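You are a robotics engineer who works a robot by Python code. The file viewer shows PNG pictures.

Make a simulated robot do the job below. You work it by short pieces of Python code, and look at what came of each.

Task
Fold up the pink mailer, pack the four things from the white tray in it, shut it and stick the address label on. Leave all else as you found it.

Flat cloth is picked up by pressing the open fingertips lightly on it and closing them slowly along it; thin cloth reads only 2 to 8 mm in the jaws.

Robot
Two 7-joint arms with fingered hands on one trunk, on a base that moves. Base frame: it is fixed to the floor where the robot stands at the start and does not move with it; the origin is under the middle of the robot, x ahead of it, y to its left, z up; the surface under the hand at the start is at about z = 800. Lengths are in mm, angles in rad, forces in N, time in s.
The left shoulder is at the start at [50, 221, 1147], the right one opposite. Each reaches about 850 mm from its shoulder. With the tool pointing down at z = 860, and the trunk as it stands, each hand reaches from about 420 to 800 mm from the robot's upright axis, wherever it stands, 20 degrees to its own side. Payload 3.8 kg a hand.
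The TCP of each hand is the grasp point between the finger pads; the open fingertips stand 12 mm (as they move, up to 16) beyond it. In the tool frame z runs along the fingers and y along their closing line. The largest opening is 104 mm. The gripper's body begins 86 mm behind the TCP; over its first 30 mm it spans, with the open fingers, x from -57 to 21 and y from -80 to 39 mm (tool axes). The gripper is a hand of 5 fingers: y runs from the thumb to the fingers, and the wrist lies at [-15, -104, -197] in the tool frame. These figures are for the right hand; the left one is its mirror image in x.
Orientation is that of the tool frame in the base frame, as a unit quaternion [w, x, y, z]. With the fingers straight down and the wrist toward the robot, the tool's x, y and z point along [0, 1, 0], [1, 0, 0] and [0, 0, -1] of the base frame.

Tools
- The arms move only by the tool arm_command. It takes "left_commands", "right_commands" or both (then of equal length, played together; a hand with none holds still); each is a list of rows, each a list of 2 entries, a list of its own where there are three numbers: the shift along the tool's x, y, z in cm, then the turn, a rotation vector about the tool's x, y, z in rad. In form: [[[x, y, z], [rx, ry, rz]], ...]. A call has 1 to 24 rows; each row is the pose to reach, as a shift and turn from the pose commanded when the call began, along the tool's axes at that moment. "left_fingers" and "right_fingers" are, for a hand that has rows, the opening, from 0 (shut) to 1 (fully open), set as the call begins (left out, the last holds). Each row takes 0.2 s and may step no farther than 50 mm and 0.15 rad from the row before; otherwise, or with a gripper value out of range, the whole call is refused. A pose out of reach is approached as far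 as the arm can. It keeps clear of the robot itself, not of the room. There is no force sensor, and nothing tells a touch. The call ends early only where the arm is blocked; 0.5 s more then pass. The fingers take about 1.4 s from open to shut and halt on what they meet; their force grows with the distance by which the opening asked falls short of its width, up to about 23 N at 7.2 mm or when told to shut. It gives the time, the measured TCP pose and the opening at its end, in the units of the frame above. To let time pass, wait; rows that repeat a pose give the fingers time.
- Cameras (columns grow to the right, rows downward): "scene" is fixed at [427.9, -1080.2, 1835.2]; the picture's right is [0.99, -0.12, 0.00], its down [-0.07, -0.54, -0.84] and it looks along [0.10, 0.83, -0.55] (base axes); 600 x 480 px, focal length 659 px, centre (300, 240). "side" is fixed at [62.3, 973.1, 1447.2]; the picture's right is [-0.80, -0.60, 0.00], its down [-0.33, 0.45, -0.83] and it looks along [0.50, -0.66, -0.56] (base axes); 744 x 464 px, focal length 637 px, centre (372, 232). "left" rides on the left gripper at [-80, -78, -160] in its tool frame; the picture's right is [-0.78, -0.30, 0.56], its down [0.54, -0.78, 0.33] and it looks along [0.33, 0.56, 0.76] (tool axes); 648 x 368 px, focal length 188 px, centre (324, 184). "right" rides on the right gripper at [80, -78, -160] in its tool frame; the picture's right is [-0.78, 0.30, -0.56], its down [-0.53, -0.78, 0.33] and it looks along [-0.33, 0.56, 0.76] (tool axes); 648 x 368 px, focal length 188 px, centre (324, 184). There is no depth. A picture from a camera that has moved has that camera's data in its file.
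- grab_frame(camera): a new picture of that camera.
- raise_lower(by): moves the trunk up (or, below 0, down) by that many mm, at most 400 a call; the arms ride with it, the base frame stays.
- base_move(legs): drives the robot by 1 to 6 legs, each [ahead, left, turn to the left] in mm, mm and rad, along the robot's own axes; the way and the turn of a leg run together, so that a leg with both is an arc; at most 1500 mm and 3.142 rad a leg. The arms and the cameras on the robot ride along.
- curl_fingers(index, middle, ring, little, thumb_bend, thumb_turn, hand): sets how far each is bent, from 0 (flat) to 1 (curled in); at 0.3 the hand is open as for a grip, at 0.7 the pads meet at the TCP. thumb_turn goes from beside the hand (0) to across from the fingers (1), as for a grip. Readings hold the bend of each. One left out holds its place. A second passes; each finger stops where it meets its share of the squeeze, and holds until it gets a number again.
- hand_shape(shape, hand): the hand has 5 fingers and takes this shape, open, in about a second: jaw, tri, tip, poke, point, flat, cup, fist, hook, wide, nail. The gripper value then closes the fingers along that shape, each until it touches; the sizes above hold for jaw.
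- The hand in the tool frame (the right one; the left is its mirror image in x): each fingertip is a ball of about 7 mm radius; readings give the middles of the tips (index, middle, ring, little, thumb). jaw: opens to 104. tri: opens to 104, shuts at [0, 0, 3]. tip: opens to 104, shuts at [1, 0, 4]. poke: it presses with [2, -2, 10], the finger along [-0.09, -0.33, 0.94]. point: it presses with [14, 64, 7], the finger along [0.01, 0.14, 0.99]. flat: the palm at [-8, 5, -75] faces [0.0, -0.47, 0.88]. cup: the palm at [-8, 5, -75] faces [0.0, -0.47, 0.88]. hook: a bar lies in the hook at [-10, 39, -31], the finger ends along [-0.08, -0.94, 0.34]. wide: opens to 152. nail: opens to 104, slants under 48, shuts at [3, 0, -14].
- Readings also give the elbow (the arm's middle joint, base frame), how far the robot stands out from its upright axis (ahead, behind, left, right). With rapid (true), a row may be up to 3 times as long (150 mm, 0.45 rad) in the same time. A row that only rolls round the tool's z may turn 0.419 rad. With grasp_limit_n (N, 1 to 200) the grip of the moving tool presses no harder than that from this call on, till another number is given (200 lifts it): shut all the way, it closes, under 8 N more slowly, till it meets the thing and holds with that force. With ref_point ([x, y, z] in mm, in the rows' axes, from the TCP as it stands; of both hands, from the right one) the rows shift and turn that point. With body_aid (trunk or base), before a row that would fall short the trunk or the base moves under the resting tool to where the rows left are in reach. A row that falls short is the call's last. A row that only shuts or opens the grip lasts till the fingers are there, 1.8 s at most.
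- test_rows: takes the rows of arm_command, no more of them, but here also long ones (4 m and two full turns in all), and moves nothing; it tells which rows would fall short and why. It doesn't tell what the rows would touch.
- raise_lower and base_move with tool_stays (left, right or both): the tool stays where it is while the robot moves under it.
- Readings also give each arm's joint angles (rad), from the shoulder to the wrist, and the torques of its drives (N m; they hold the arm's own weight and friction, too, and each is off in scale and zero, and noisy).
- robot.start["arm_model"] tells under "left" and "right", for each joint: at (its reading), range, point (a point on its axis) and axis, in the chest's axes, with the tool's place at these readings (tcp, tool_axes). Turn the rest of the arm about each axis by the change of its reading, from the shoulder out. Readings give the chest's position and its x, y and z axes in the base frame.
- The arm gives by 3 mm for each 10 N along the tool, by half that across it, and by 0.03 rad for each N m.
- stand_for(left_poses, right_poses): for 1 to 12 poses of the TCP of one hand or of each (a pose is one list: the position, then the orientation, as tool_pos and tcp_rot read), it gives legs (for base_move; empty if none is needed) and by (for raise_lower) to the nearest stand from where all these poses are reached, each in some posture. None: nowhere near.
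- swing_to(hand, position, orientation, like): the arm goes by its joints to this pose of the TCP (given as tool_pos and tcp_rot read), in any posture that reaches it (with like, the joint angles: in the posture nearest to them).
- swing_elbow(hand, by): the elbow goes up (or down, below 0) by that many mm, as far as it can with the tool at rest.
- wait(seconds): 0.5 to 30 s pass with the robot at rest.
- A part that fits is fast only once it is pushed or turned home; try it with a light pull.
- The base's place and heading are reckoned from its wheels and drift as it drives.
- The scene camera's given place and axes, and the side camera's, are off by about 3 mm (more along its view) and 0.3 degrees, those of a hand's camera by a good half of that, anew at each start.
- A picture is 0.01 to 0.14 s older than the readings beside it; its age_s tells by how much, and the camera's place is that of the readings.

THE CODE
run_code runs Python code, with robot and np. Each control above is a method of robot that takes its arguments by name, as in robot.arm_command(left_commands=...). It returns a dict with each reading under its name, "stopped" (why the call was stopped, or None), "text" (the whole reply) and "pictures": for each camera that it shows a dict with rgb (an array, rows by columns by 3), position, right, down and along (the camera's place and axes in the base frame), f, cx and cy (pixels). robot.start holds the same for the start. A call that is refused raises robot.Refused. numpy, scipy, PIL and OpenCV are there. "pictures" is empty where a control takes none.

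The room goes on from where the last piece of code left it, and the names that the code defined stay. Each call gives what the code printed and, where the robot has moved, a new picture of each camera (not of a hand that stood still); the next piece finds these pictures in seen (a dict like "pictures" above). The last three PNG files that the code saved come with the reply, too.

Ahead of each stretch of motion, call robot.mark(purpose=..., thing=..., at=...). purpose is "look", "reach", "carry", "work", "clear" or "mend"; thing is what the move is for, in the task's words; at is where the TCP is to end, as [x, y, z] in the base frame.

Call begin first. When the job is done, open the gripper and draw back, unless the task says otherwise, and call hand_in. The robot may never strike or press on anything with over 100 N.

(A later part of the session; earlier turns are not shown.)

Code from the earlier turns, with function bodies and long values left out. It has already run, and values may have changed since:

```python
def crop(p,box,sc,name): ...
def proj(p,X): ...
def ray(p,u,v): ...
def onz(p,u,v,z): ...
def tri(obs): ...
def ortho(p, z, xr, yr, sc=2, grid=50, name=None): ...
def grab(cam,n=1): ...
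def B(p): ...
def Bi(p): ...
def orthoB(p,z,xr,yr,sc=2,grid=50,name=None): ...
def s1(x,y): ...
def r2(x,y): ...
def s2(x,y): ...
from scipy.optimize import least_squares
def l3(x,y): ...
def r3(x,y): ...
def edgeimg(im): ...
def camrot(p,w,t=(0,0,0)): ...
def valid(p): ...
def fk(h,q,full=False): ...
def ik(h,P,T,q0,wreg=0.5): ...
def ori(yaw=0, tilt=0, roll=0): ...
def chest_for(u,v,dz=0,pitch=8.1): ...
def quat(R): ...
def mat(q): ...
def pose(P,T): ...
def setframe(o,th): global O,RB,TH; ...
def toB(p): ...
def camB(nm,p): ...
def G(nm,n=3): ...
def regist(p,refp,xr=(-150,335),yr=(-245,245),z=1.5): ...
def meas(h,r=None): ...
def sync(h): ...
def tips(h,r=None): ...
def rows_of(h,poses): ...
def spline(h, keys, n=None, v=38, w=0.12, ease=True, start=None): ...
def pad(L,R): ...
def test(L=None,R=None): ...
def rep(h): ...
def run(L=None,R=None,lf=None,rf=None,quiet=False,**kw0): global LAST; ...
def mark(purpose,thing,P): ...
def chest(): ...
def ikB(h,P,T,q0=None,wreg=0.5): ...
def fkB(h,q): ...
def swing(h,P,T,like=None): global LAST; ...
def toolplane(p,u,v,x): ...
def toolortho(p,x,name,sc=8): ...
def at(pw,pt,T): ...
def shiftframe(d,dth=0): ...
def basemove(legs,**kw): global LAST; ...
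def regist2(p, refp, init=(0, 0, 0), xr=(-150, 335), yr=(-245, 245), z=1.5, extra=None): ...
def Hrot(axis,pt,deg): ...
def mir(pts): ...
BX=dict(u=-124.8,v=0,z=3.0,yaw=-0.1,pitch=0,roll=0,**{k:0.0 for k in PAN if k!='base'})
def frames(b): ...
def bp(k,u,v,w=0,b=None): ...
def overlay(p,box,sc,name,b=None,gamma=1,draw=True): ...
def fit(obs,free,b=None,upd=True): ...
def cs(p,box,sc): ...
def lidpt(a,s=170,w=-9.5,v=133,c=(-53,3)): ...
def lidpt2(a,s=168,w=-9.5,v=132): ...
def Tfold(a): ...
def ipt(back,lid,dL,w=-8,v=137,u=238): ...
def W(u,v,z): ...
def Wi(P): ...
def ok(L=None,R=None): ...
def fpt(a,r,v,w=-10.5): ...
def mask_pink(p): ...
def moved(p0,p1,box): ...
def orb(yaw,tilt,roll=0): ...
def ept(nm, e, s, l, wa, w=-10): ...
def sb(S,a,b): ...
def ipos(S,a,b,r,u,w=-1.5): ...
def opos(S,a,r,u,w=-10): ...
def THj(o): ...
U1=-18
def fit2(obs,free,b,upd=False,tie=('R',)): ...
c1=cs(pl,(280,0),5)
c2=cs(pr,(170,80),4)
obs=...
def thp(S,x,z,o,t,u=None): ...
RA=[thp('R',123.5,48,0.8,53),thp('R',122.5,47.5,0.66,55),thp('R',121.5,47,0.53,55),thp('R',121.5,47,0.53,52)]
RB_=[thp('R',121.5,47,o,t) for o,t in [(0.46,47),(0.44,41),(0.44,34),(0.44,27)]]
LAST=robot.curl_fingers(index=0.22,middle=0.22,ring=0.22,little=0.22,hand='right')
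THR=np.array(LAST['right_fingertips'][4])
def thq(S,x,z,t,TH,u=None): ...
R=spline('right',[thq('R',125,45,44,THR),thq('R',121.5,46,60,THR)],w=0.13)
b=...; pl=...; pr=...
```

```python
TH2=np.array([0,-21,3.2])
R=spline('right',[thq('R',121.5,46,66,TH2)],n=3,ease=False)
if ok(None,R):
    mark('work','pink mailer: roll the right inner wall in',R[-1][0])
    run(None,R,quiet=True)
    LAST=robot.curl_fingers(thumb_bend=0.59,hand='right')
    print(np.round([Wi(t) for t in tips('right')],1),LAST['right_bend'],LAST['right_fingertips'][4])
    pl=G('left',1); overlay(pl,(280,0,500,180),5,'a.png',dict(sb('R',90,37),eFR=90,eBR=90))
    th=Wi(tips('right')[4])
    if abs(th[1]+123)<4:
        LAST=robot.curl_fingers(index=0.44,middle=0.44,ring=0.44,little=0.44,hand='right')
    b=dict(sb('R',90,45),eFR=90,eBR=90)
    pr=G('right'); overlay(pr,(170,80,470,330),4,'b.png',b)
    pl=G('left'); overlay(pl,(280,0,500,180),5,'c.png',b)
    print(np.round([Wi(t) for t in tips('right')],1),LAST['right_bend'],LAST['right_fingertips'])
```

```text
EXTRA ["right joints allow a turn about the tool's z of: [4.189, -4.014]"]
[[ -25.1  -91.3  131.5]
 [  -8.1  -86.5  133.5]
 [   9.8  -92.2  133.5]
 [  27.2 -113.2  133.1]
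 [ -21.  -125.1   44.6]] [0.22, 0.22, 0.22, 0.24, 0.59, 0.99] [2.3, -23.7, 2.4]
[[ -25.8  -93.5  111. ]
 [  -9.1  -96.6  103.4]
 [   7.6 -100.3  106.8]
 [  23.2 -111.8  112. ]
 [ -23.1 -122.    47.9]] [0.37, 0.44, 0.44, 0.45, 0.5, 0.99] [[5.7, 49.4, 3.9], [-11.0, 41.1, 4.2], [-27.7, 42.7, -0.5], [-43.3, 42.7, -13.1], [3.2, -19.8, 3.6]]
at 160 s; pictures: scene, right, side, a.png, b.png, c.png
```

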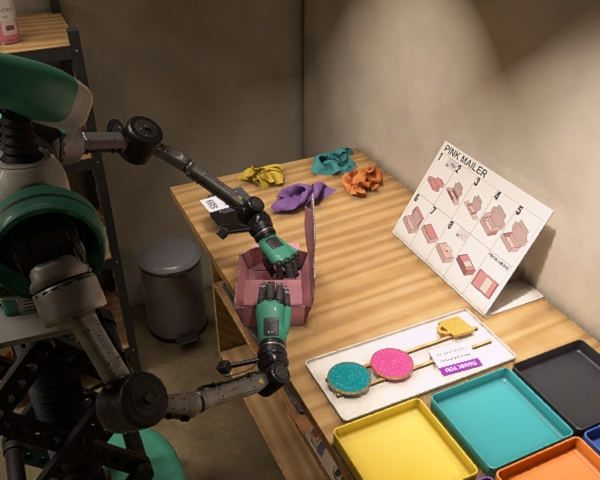

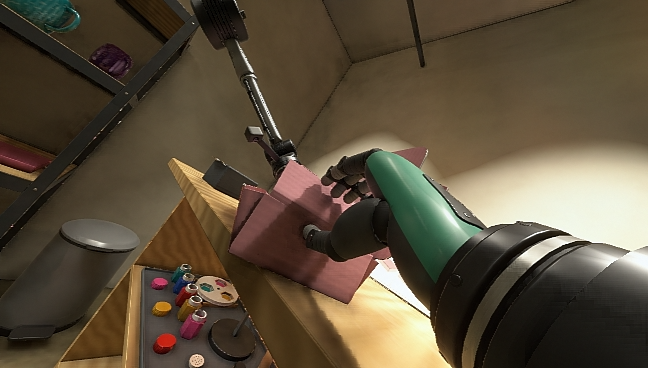

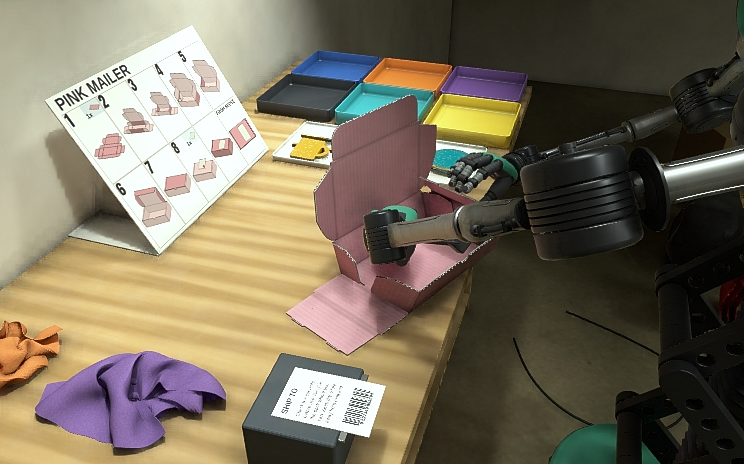

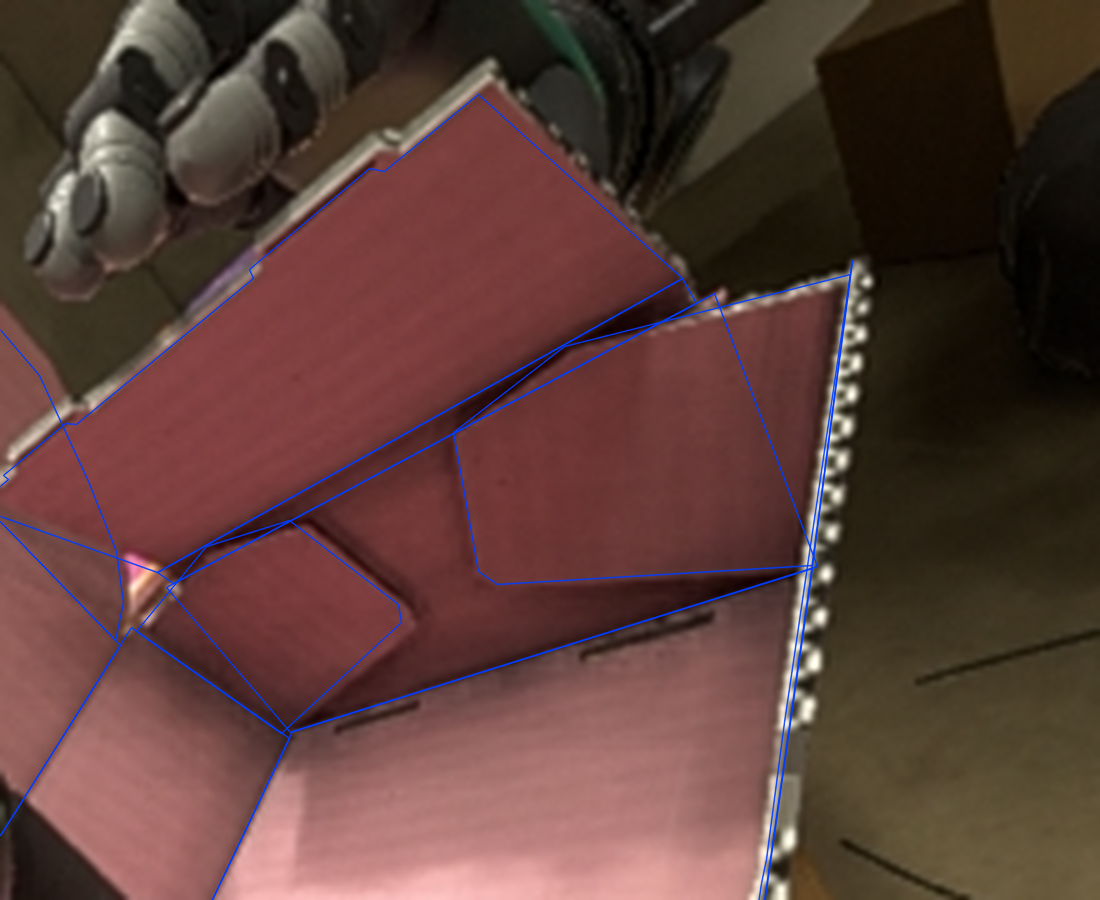

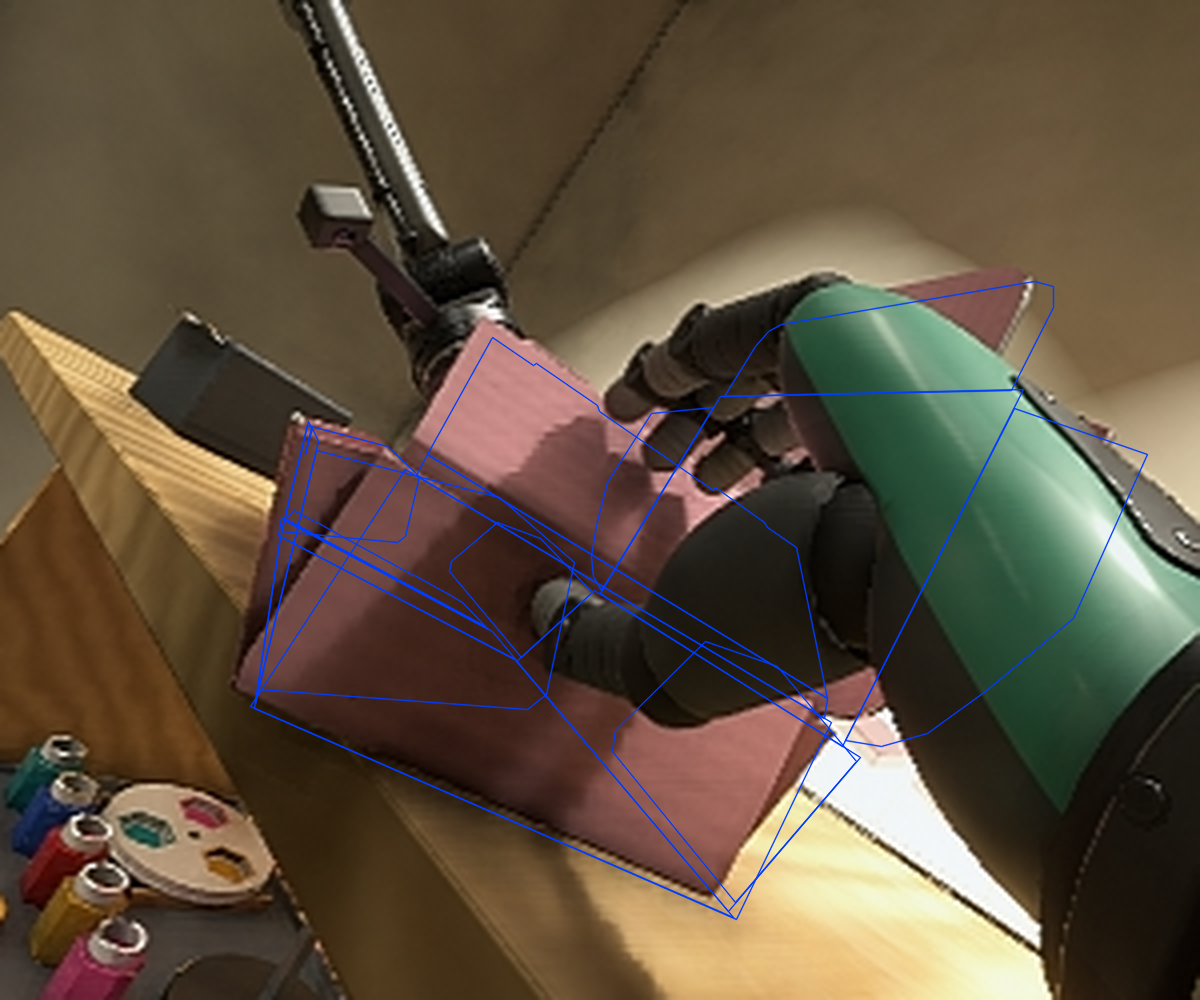

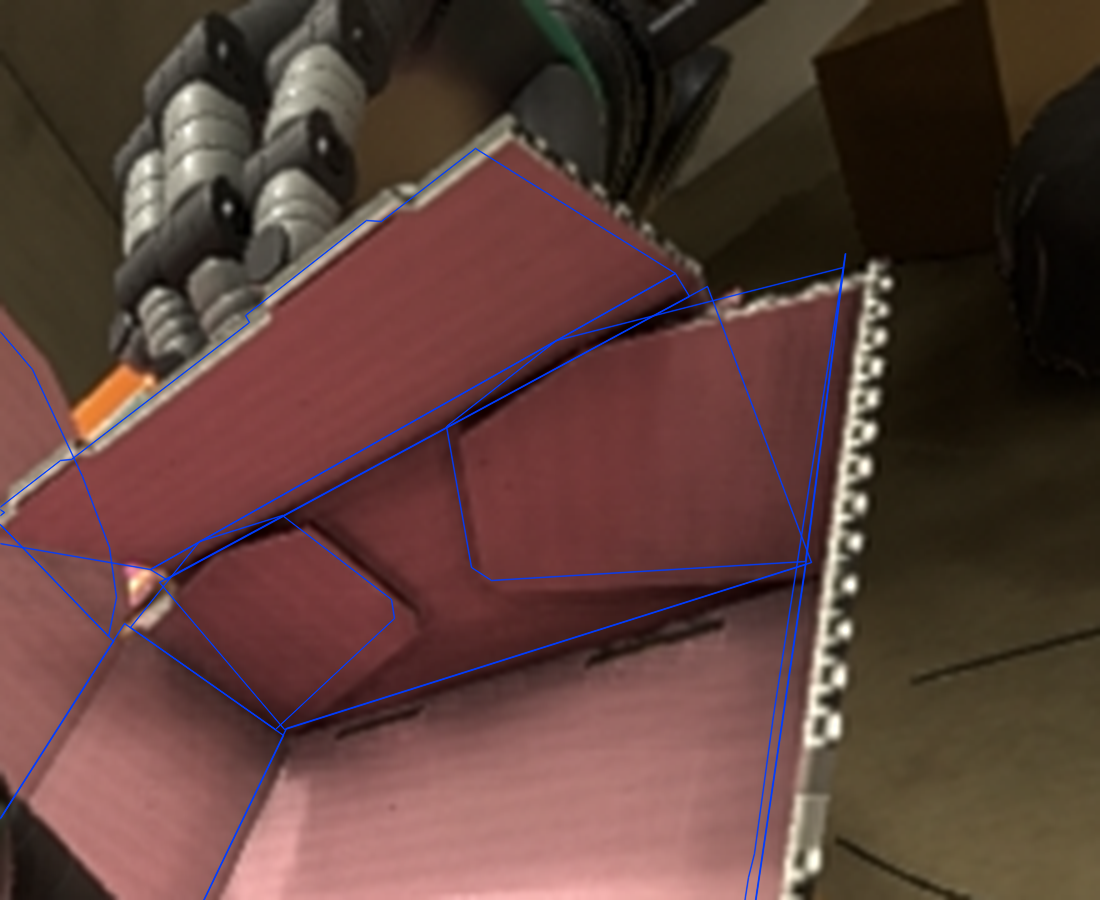

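```python
ps=G('scene'); pd=G('side')
c1=cs(pl,(280,0),5); c2=cs(pr,(170,80),4)
obs=[c1(515,130,'iR',-66,-240),c1(738,295,'oR',-73,-176),c1(462,435,'eFR',-113,-180),c1(310,522,'eBR',113,-180),c1(878,265,'front',-131,-113),c1(288,733,'base',72,-116),
 c2(483,318,'iR',-66,-240),c2(710,890,'oR',73,-116),c2(236,685,'oR',-73,-116),c2(828,738,'oR',73,-176),
 (pd,286.3,311.8,'iL',66,240),(pd,349.5,353,'iL',-66,240)]
overlay(pd,(280,270,440,370),7,'a.png',b)
b=fit2(obs[:-2],['u','v','yaw','oR','iR','eFR','eBR','front'],b)
overlay(pd,(280,270,440,370),7,'b.png',b)
print(np.round(Wi(bp('iR',0,-240,0,b)),1),np.round(Wi(bp('iR',0,-182,0,b)),1)); rep('left'); rep('right')
```

```text
{'u': -80.0, 'v': 5.3, 'yaw': -25.1, 'oR': 77.9, 'iR': 28.2, 'eFR': 87.6, 'eBR': 83.9, 'front': 69.4} res [-1.3, -0.9, 0.7, -4.3, -0.9, -0.5, -3.4, -1.9, 0.2, 1.6, 0.1, 1.9, -0.1, 3.2, 0.1, 1.7, -0.4, -1.4, 0.0, -3.1]
[ -3.8 -76.8 108.9] [  -4.8 -117.4   67.4]
left P [-62.2   1.8  12.8] err [-1.  -2.1  7.7] rot [-0.008  0.002  0.001] w 0.1 elbow [-310.  310.  342.]
   q [1.407, 0.414, -2.051, 1.052, -0.056, 0.592, 1.321] tau [12.14, 1.09, 1.0, -1.66, -1.43, -0.64, -0.26]
   tips tool [[-2.9, -6.8, -0.3], [8.6, -3.1, -46.7], [25.0, -8.1, -55.3], [36.9, -7.8, -61.9], [-5.8, -4.3, -40.6]]
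   index [-66.3   7.6  10.7] thumb [-71.4  18.6  49.4]
right P [-147.6 -103.3   67.5] err [-2.3 -0.4  1. ] rot [-0.002 -0.004  0.001] w 54.4 elbow [-507. -393.  193.]
   q [0.264, 0.688, -0.632, 1.356, -0.278, 1.0, 0.93] tau [11.41, 5.17, 6.78, 6.07, 0.89, 0.79, 0.24]
   tips tool [[5.7, 49.4, 3.9], [-11.0, 41.1, 4.2], [-27.7, 42.7, -0.5], [-43.3, 42.7, -13.1], [3.2, -19.8, 3.6]]
   index [-143.5  -79.3  111. ] thumb [-152.4 -106.4   47.9]
at 160 s; pictures: a.png, b.png
```

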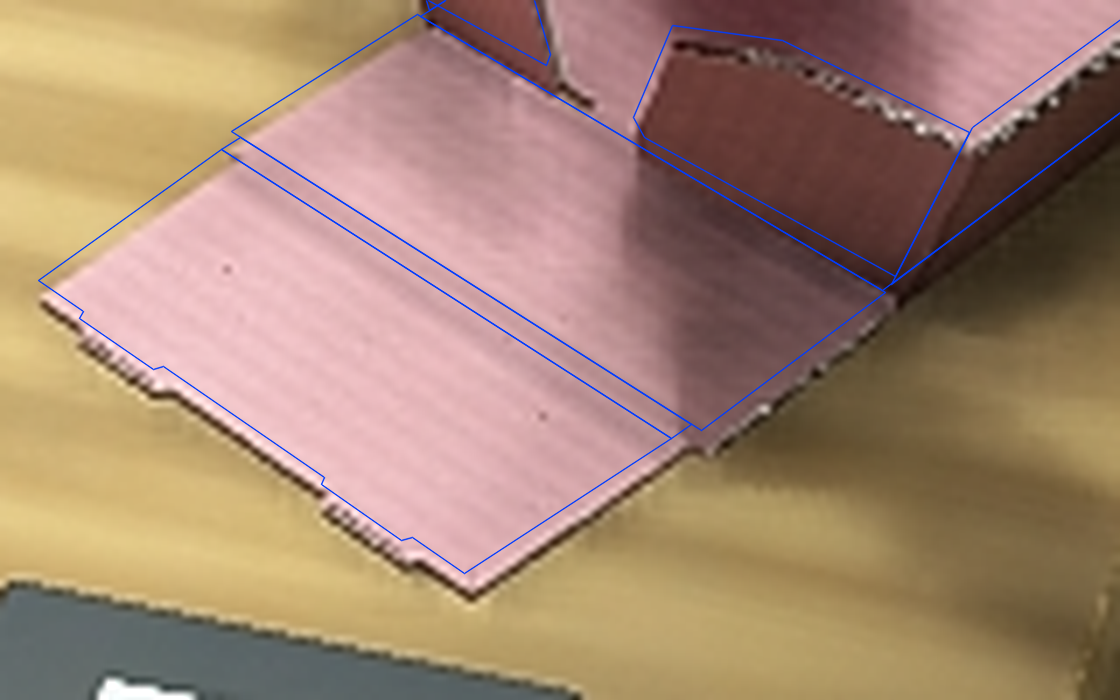

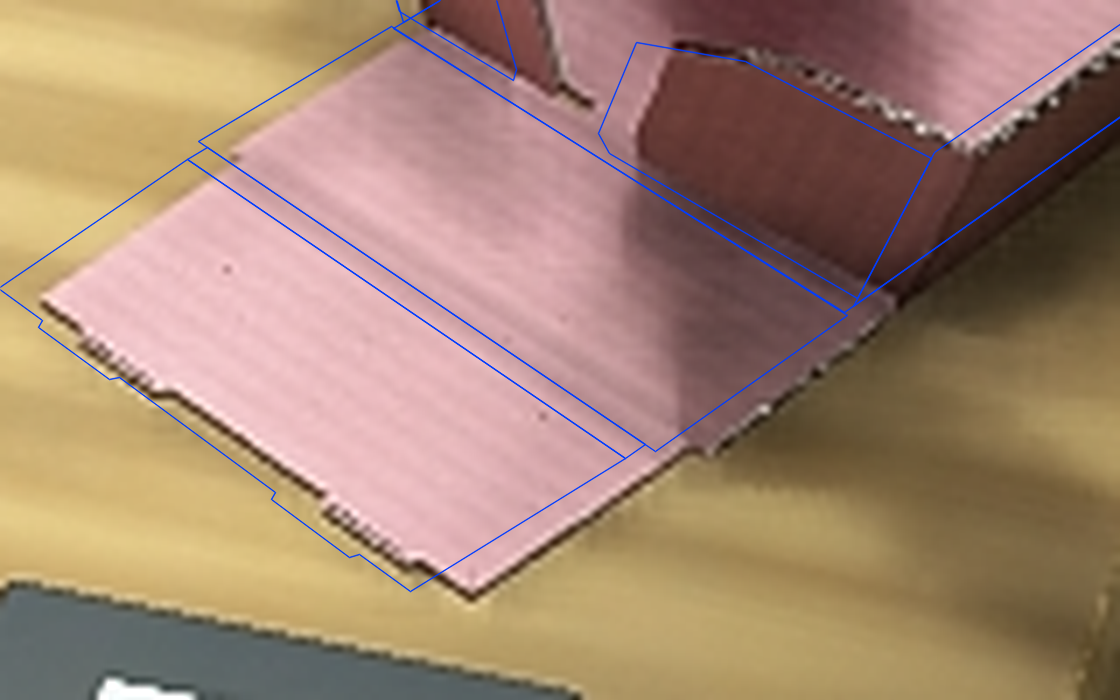

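```python
c5=cs(pd,(280,270),7)
obs2=obs[:-2]+[c5(42,299,'iL',66,240),c5(470,596,'iL',-66,240),c5(893,297,'base',-72,116),c5(972,147,'front',-131,113)]*2
b=fit2(obs2,['u','v','yaw','oR','iR','eFR','eBR','front'],b)
BX.update({k:b[k] for k in ('u','v','yaw','front')})
overlay(pl,(280,0,500,180),5,'c.png',b); overlay(pr,(170,80,470,330),4,'b.png',b)
print(np.round(Wi(bp('iR',0,-240,0,b)),1),np.round(Wi(bp('iR',0,-182,0,b)),1)); print(np.round([Wi(t) for t in tips('right')],1))
```

```text
{'u': -84.2, 'v': 2.7, 'yaw': -23.4, 'oR': 82.9, 'iR': 26.4, 'eFR': 90.2, 'eBR': 86.6, 'front': 70.0} res [-0.7, -1.1, -0.5, -5.3, -1.2, -0.5, -3.6, -1.9, -0.9, -2.4, 0.3, 1.0, -0.5, 3.1, 1.3, 2.9, -0.4, 1.2, -0.9, -4.5, -1.0, 0.7, -0.8, 0.5, -1.3, 2.1, 0.4, 0.2, -1.0, 0.7, -0.8, 0.5, -1.3, 2.1, 0.4, 0.2]
[  0.  -80.  108.8] [   0.  -121.5   68.2]
[[ -21.7  -98.8  111. ]
 [  -5.  -102.   103.4]
 [  11.6 -105.7  106.8]
 [  27.2 -117.3  112. ]
 [ -19.1 -127.3   47.9]]
at 160 s; pictures: c.png, b.png
```

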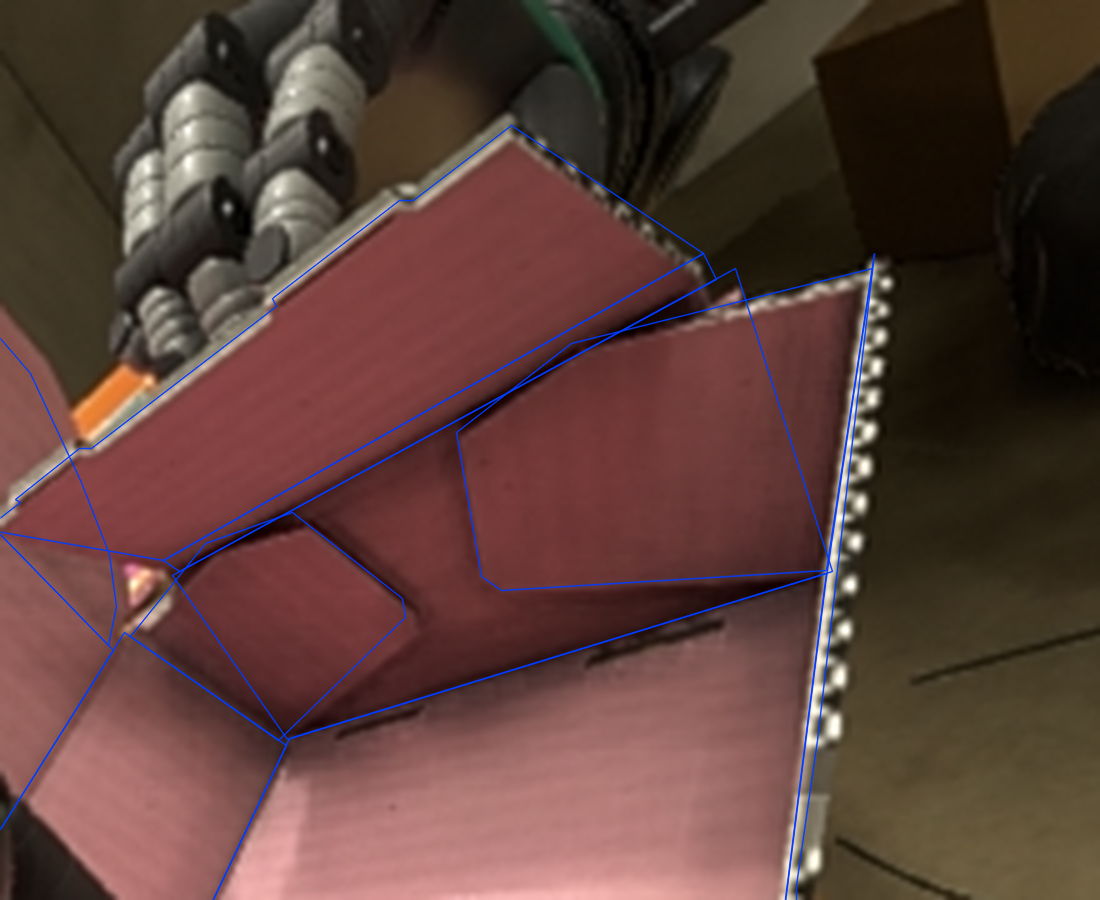

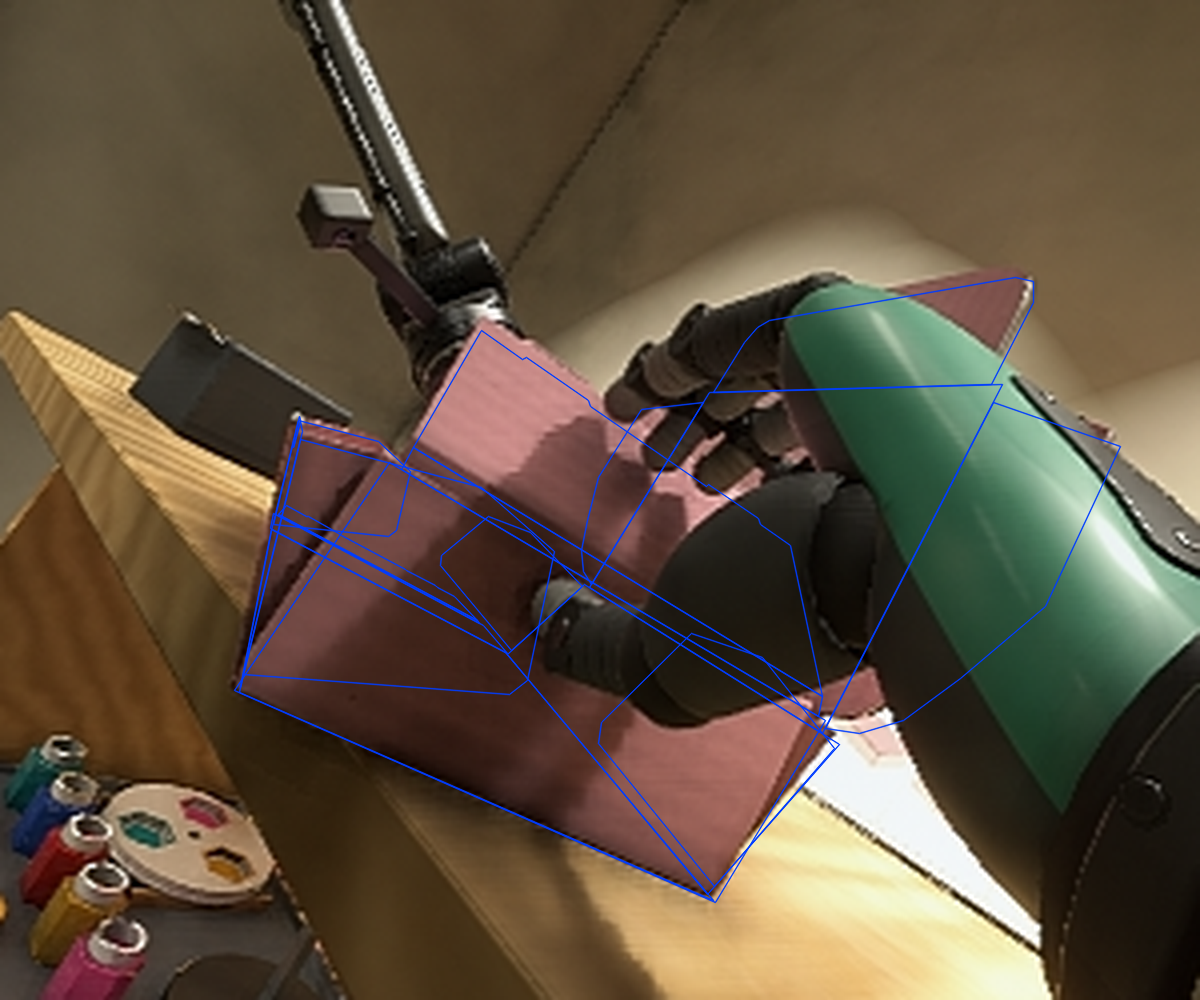

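```python
U1=-17
TH2=np.array([2,-20.5,3.4])
k=[thq('R',125,z,t,TH2,U1-1) for t,z in [(58,47),(49,45.5),(40,41),(34,33)]]
R=spline('right',k,n=6,w=0.13)
if ok(None,R):
    run(None,R)
    b=dict(sb('R',88,100),eFR=90,eBR=90,front=80,back=80)
    pr=G('right'); overlay(pr,(170,80,470,330),4,'b.png',b)
    pl=G('left'); overlay(pl,(280,0,500,180),5,'c.png',b)
    ps=G('scene'); overlay(ps,(200,180,360,360),6,'a.png',b)
    print(np.round([Wi(t) for t in tips('right')],1),LAST['right_bend'],LAST['right_fingertips'])
```

```text
EXTRA ["right joints allow a turn about the tool's z of: [3.491, -4.363]"]
right P [-144.6  -93.4   57.3] err [-2.  -1.6 10. ] rot [ 0.011 -0.012  0.003] w 37.0 elbow [-467. -451.  269.]
   q [0.627, 0.974, -1.063, 1.686, -0.675, 0.478, 1.517] tau [6.78, 3.35, 3.17, 1.72, -0.36, -0.03, 0.05]
   tips tool [[6.7, 40.6, 4.2], [-11.6, 42.3, 3.4], [-27.7, 42.7, -0.5], [-41.8, 42.4, -11.5], [3.9, -11.4, 1.7]]
   index [-136.8  -57.9   77. ] thumb [-151.5  -99.5   49.4]
[[ -24.1  -76.5   77. ]
 [  -5.8  -75.5   78.8]
 [  10.3  -77.4   82.3]
 [  24.4  -83.8   91.2]
 [ -21.  -120.6   49.4]] [0.44, 0.44, 0.44, 0.45, 0.66, 1.0] [[6.7, 40.6, 4.2], [-11.6, 42.3, 3.4], [-27.7, 42.7, -0.5], [-41.8, 42.4, -11.5], [3.9, -11.4, 1.7]]
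at 162 s; pictures: scene, right, side, b.png, c.png, a.png
```

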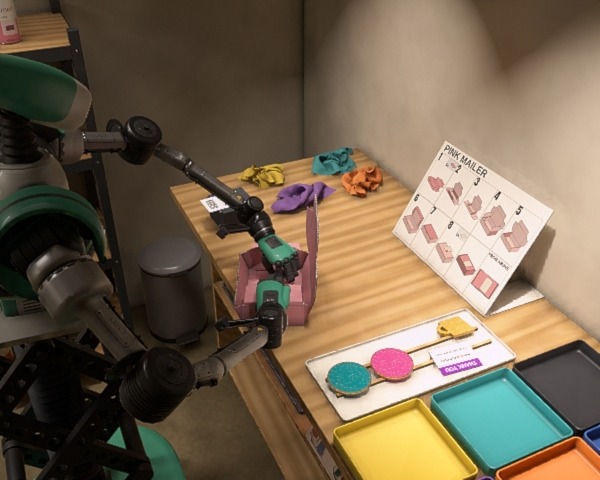

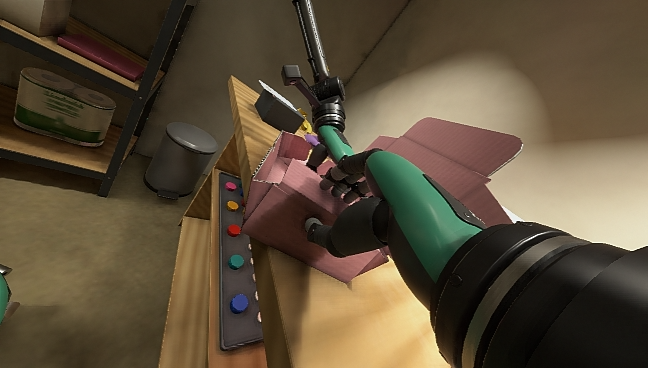

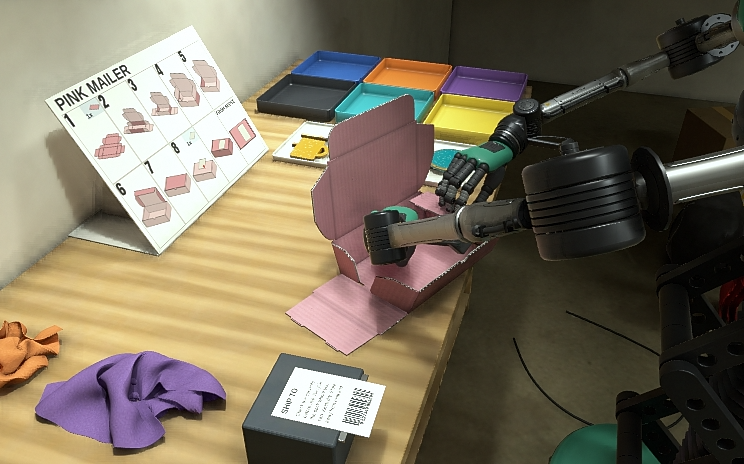

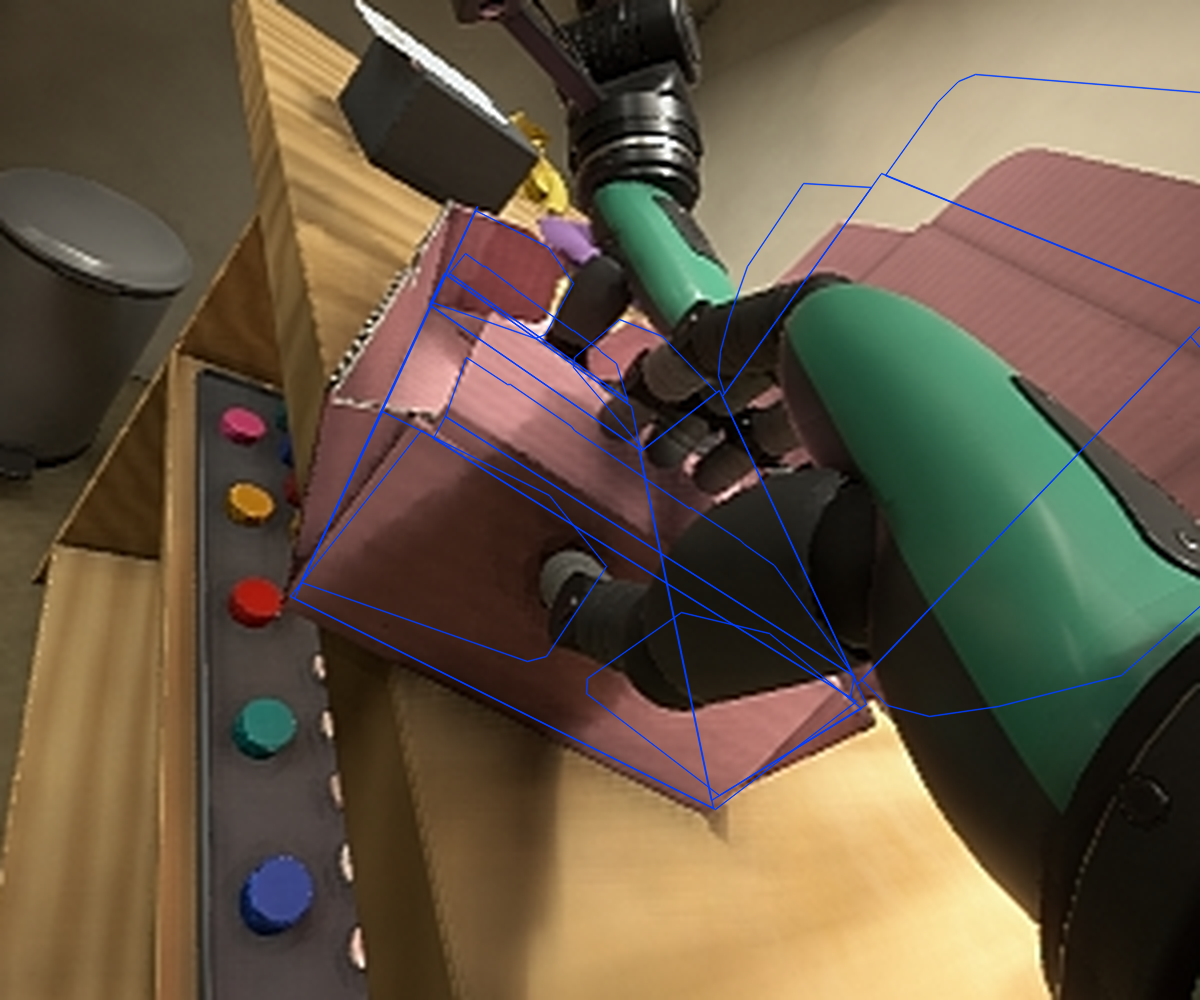

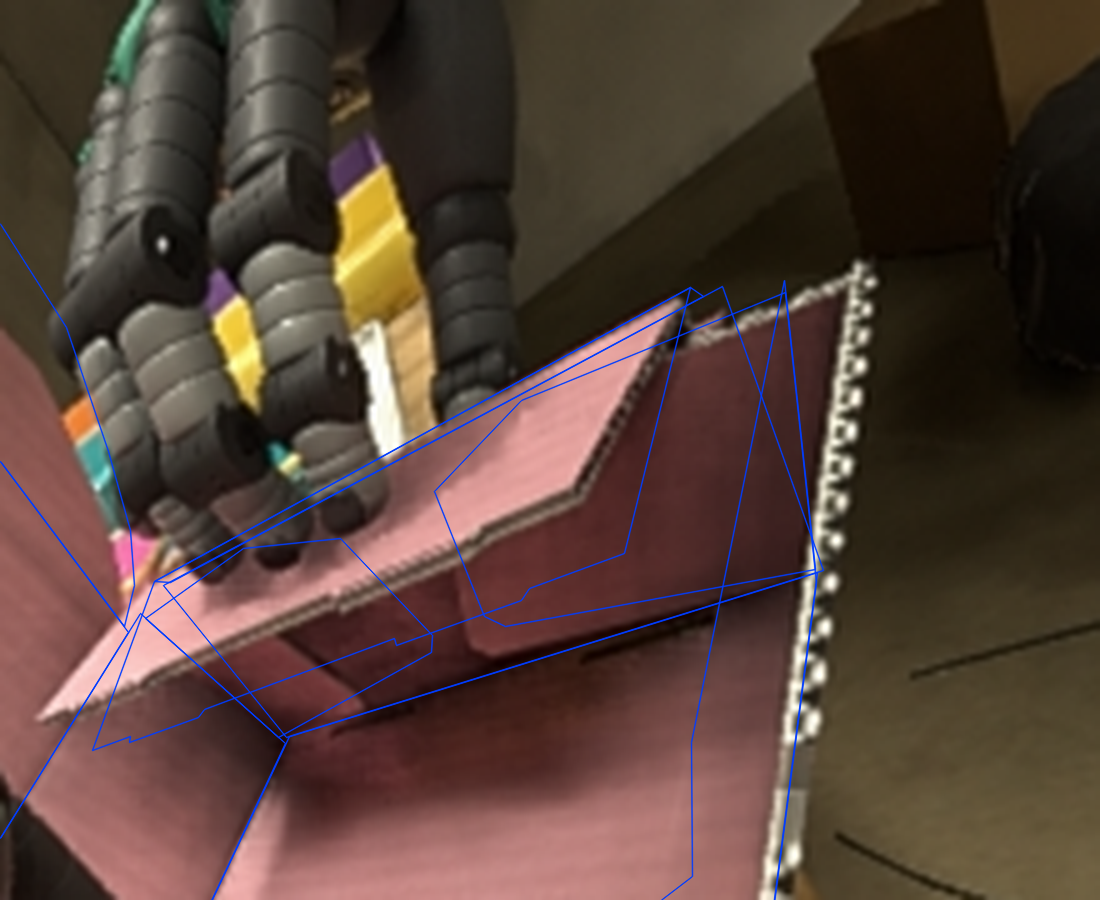

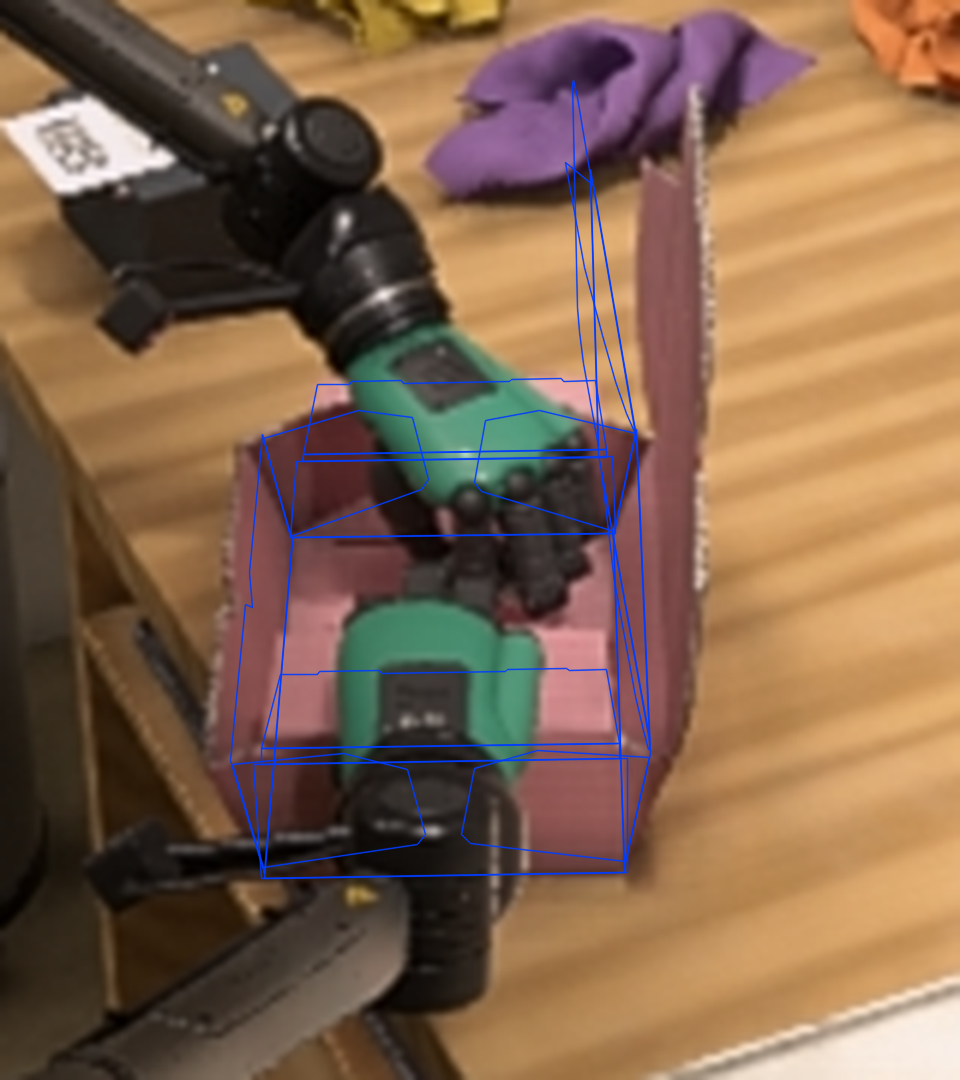

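```python
k=[thq('R',125,z,t,TH2,U1-1) for t,z in [(31,42),(26,48),(19,49)]]
R=spline('right',k,n=4,ease=False,w=0.13)
if ok(None,R):
    run(None,R)
    b=dict(sb('R',88,100),eFR=90,eBR=90,front=72,back=72)
    pr=G('right'); overlay(pr,(170,80,470,330),4,'b.png',b,draw=False)
    pl=G('left'); overlay(pl,(280,0,500,180),5,'c.png',b)
    ps=G('scene'); overlay(ps,(200,180,360,360),6,'a.png',b)
    print(np.round([Wi(t) for t in tips('right')],1),LAST['right_bend'],LAST['right_fingertips'])
```

```text
EXTRA ["right joints allow a turn about the tool's z of: [0.0, -4.887]"]
right P [-143.7  -88.7   67.2] err [-2.4  0.1  8.3] rot [ 0.014 -0.009 -0.001] w 37.4 elbow [-423. -455.  333.]
   q [1.112, 1.014, -1.527, 1.787, -1.141, 0.382, 2.194] tau [9.26, 1.05, 5.54, 1.7, -0.03, 0.08, 0.01]
   tips tool [[5.5, 39.6, 4.2], [-9.5, 42.1, 2.7], [-27.7, 42.7, -0.5], [-41.8, 42.4, -11.5], [3.9, -11.8, 1.9]]
   index [-133.4  -51.1   76.7] thumb [-151.5  -96.7   61.4]
[[ -23.7  -68.9   76.7]
 [  -8.7  -67.1   79.1]
 [   9.5  -67.6   82.3]
 [  23.5  -71.7   92.6]
 [ -22.1 -118.    61.4]] [0.44, 0.43, 0.44, 0.45, 0.66, 1.0] [[5.5, 39.6, 4.2], [-9.5, 42.1, 2.7], [-27.7, 42.7, -0.5], [-41.8, 42.4, -11.5], [3.9, -11.8, 1.9]]
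at 163 s; pictures: scene, right, side, b.png, c.png, a.png
```

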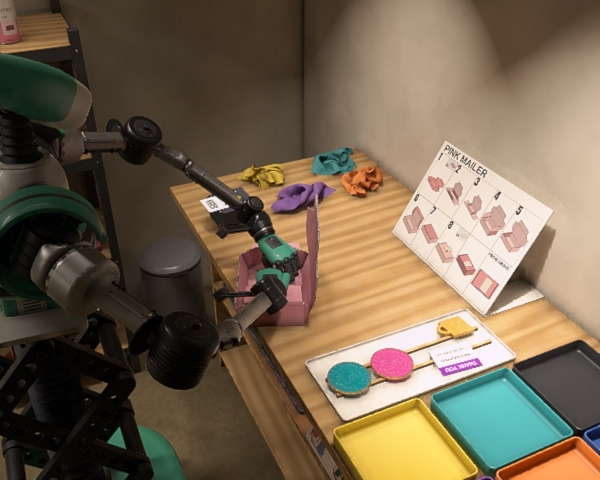

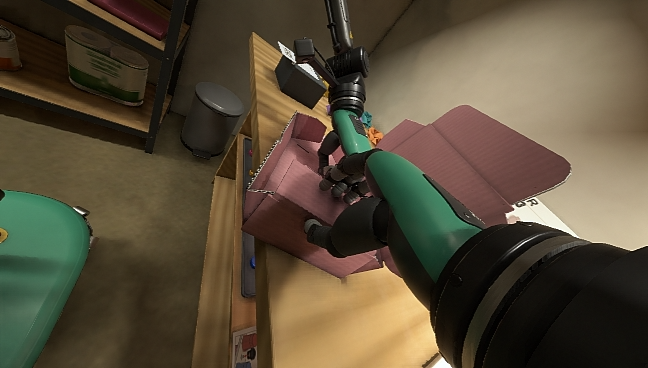

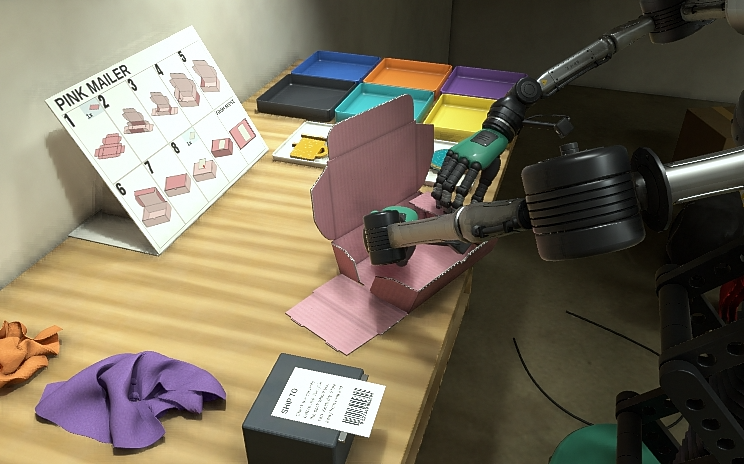

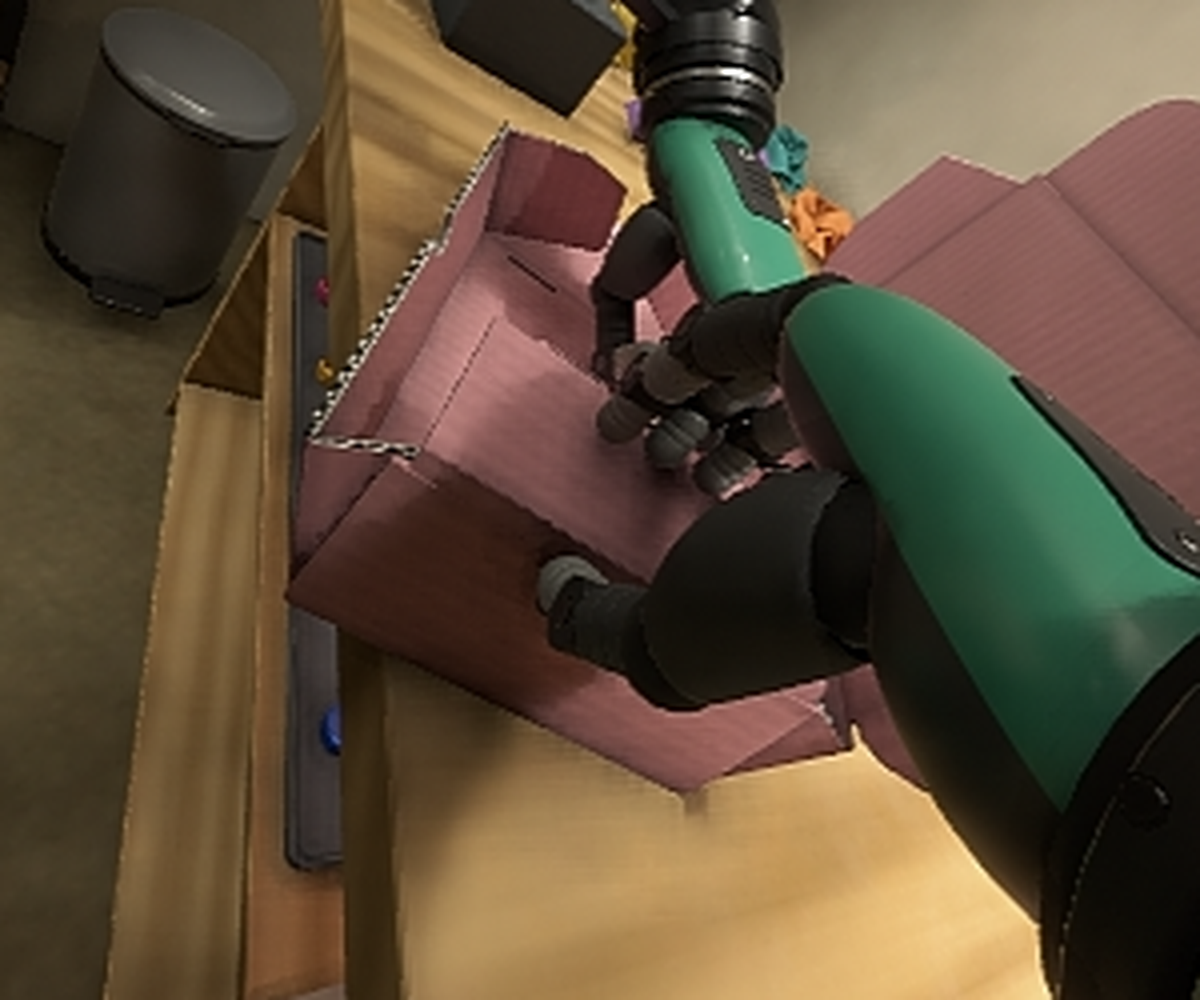

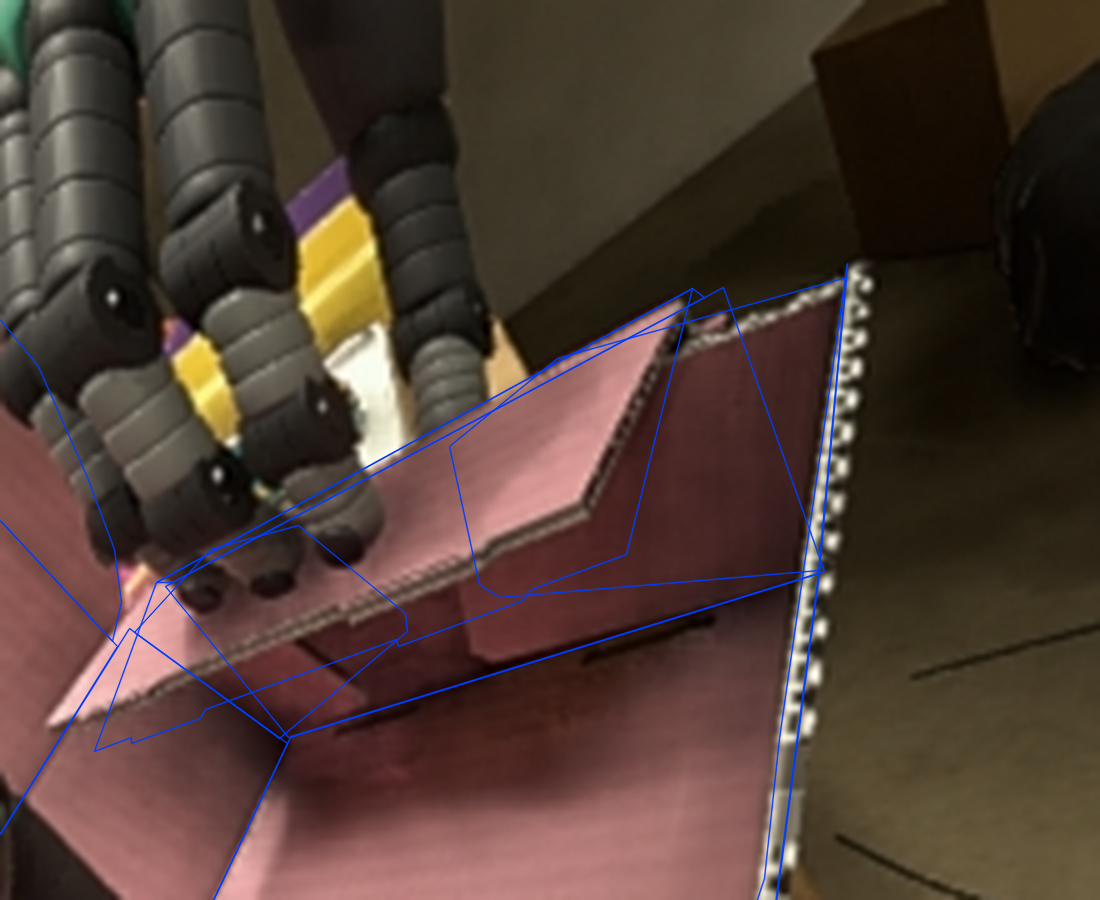

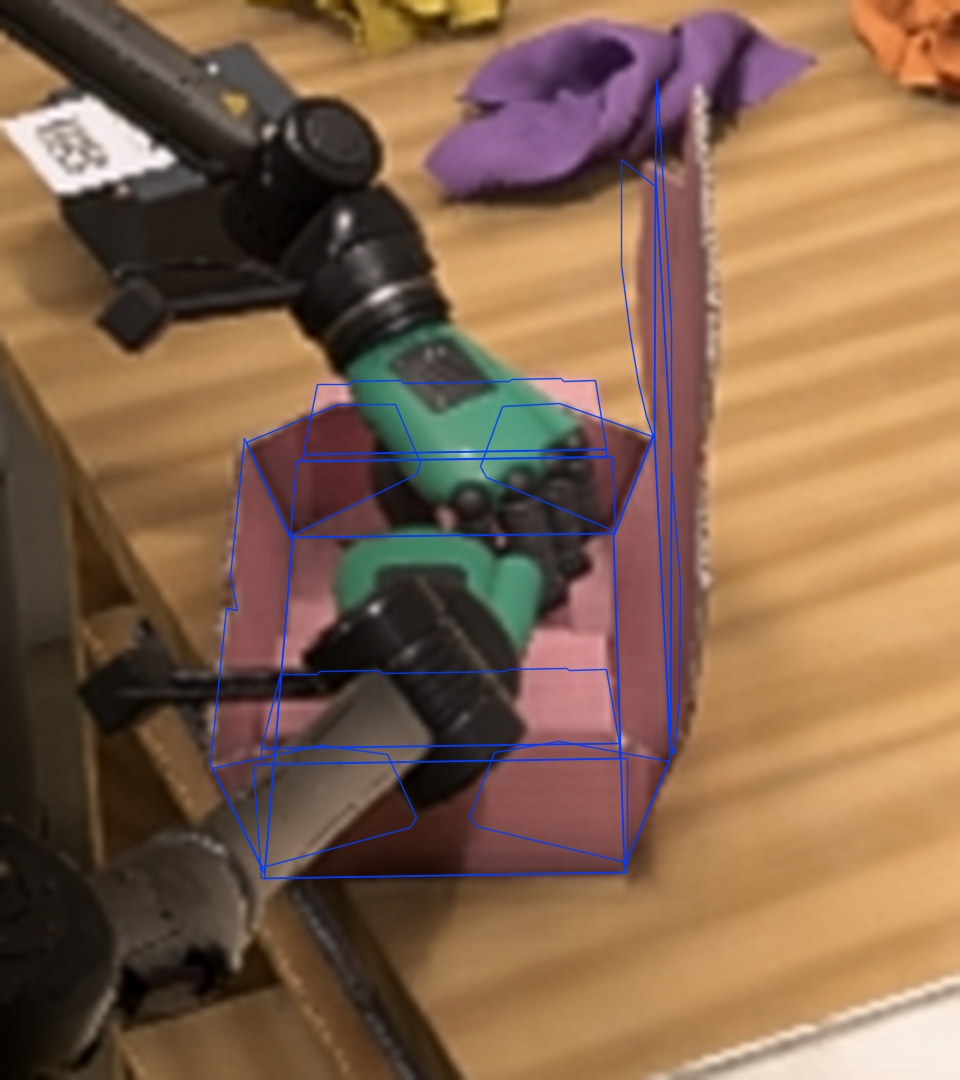

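```python
FR=np.array([-2,41,3.5])   # between index and middle tip
print(np.round(Wi(meas('right')[0]+meas('right')[1]@FR),1))
R=spline('right',[at(W(-15,-74,76),FR,orb(90,30))],n=3,ease=False)
mark('mend','pink mailer: ease off the right inner wall',R[-1][0])
run(None,R)
print(np.round([Wi(t) for t in tips('right')],1),LAST['right_bend'])
pl=G('left'); overlay(pl,(280,0,500,180),5,'c.png',dict(sb('R',88,85),eFR=90,eBR=90))
pr=G('right'); overlay(pr,(170,80,470,330),4,'b.png',b,draw=False)
```

```text
[-16.2 -67.8  77.9]
EXTRA ["right joints allow a turn about the tool's z of: [3.316, -4.538]"]
right P [-147.7  -92.9   60.9] err [-3.6 -0.3  2.4] rot [ 0.002 -0.002  0.002] w 37.5 elbow [-456. -458.  293.]
   q [0.777, 1.018, -1.215, 1.74, -0.784, 0.421, 1.696] tau [11.37, 4.84, 8.94, 3.74, 0.41, 0.09, 0.14]
   tips tool [[6.3, 41.5, 3.6], [-9.6, 44.5, 1.2], [-27.7, 42.7, -0.5], [-41.8, 42.4, -11.5], [3.7, -10.8, 2.7]]
   index [-138.6  -55.8   78.6] thumb [-154.3  -98.8   53.1]
[[ -26.6  -75.3   78.6]
 [ -10.7  -73.9   82.2]
 [   7.4  -76.3   82.8]
 [  21.5  -82.    92.2]
 [ -23.9 -121.    53.1]] [0.44, 0.41, 0.44, 0.45, 0.66, 1.0]
at 164 s; pictures: scene, right, side, c.png, b.png
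```

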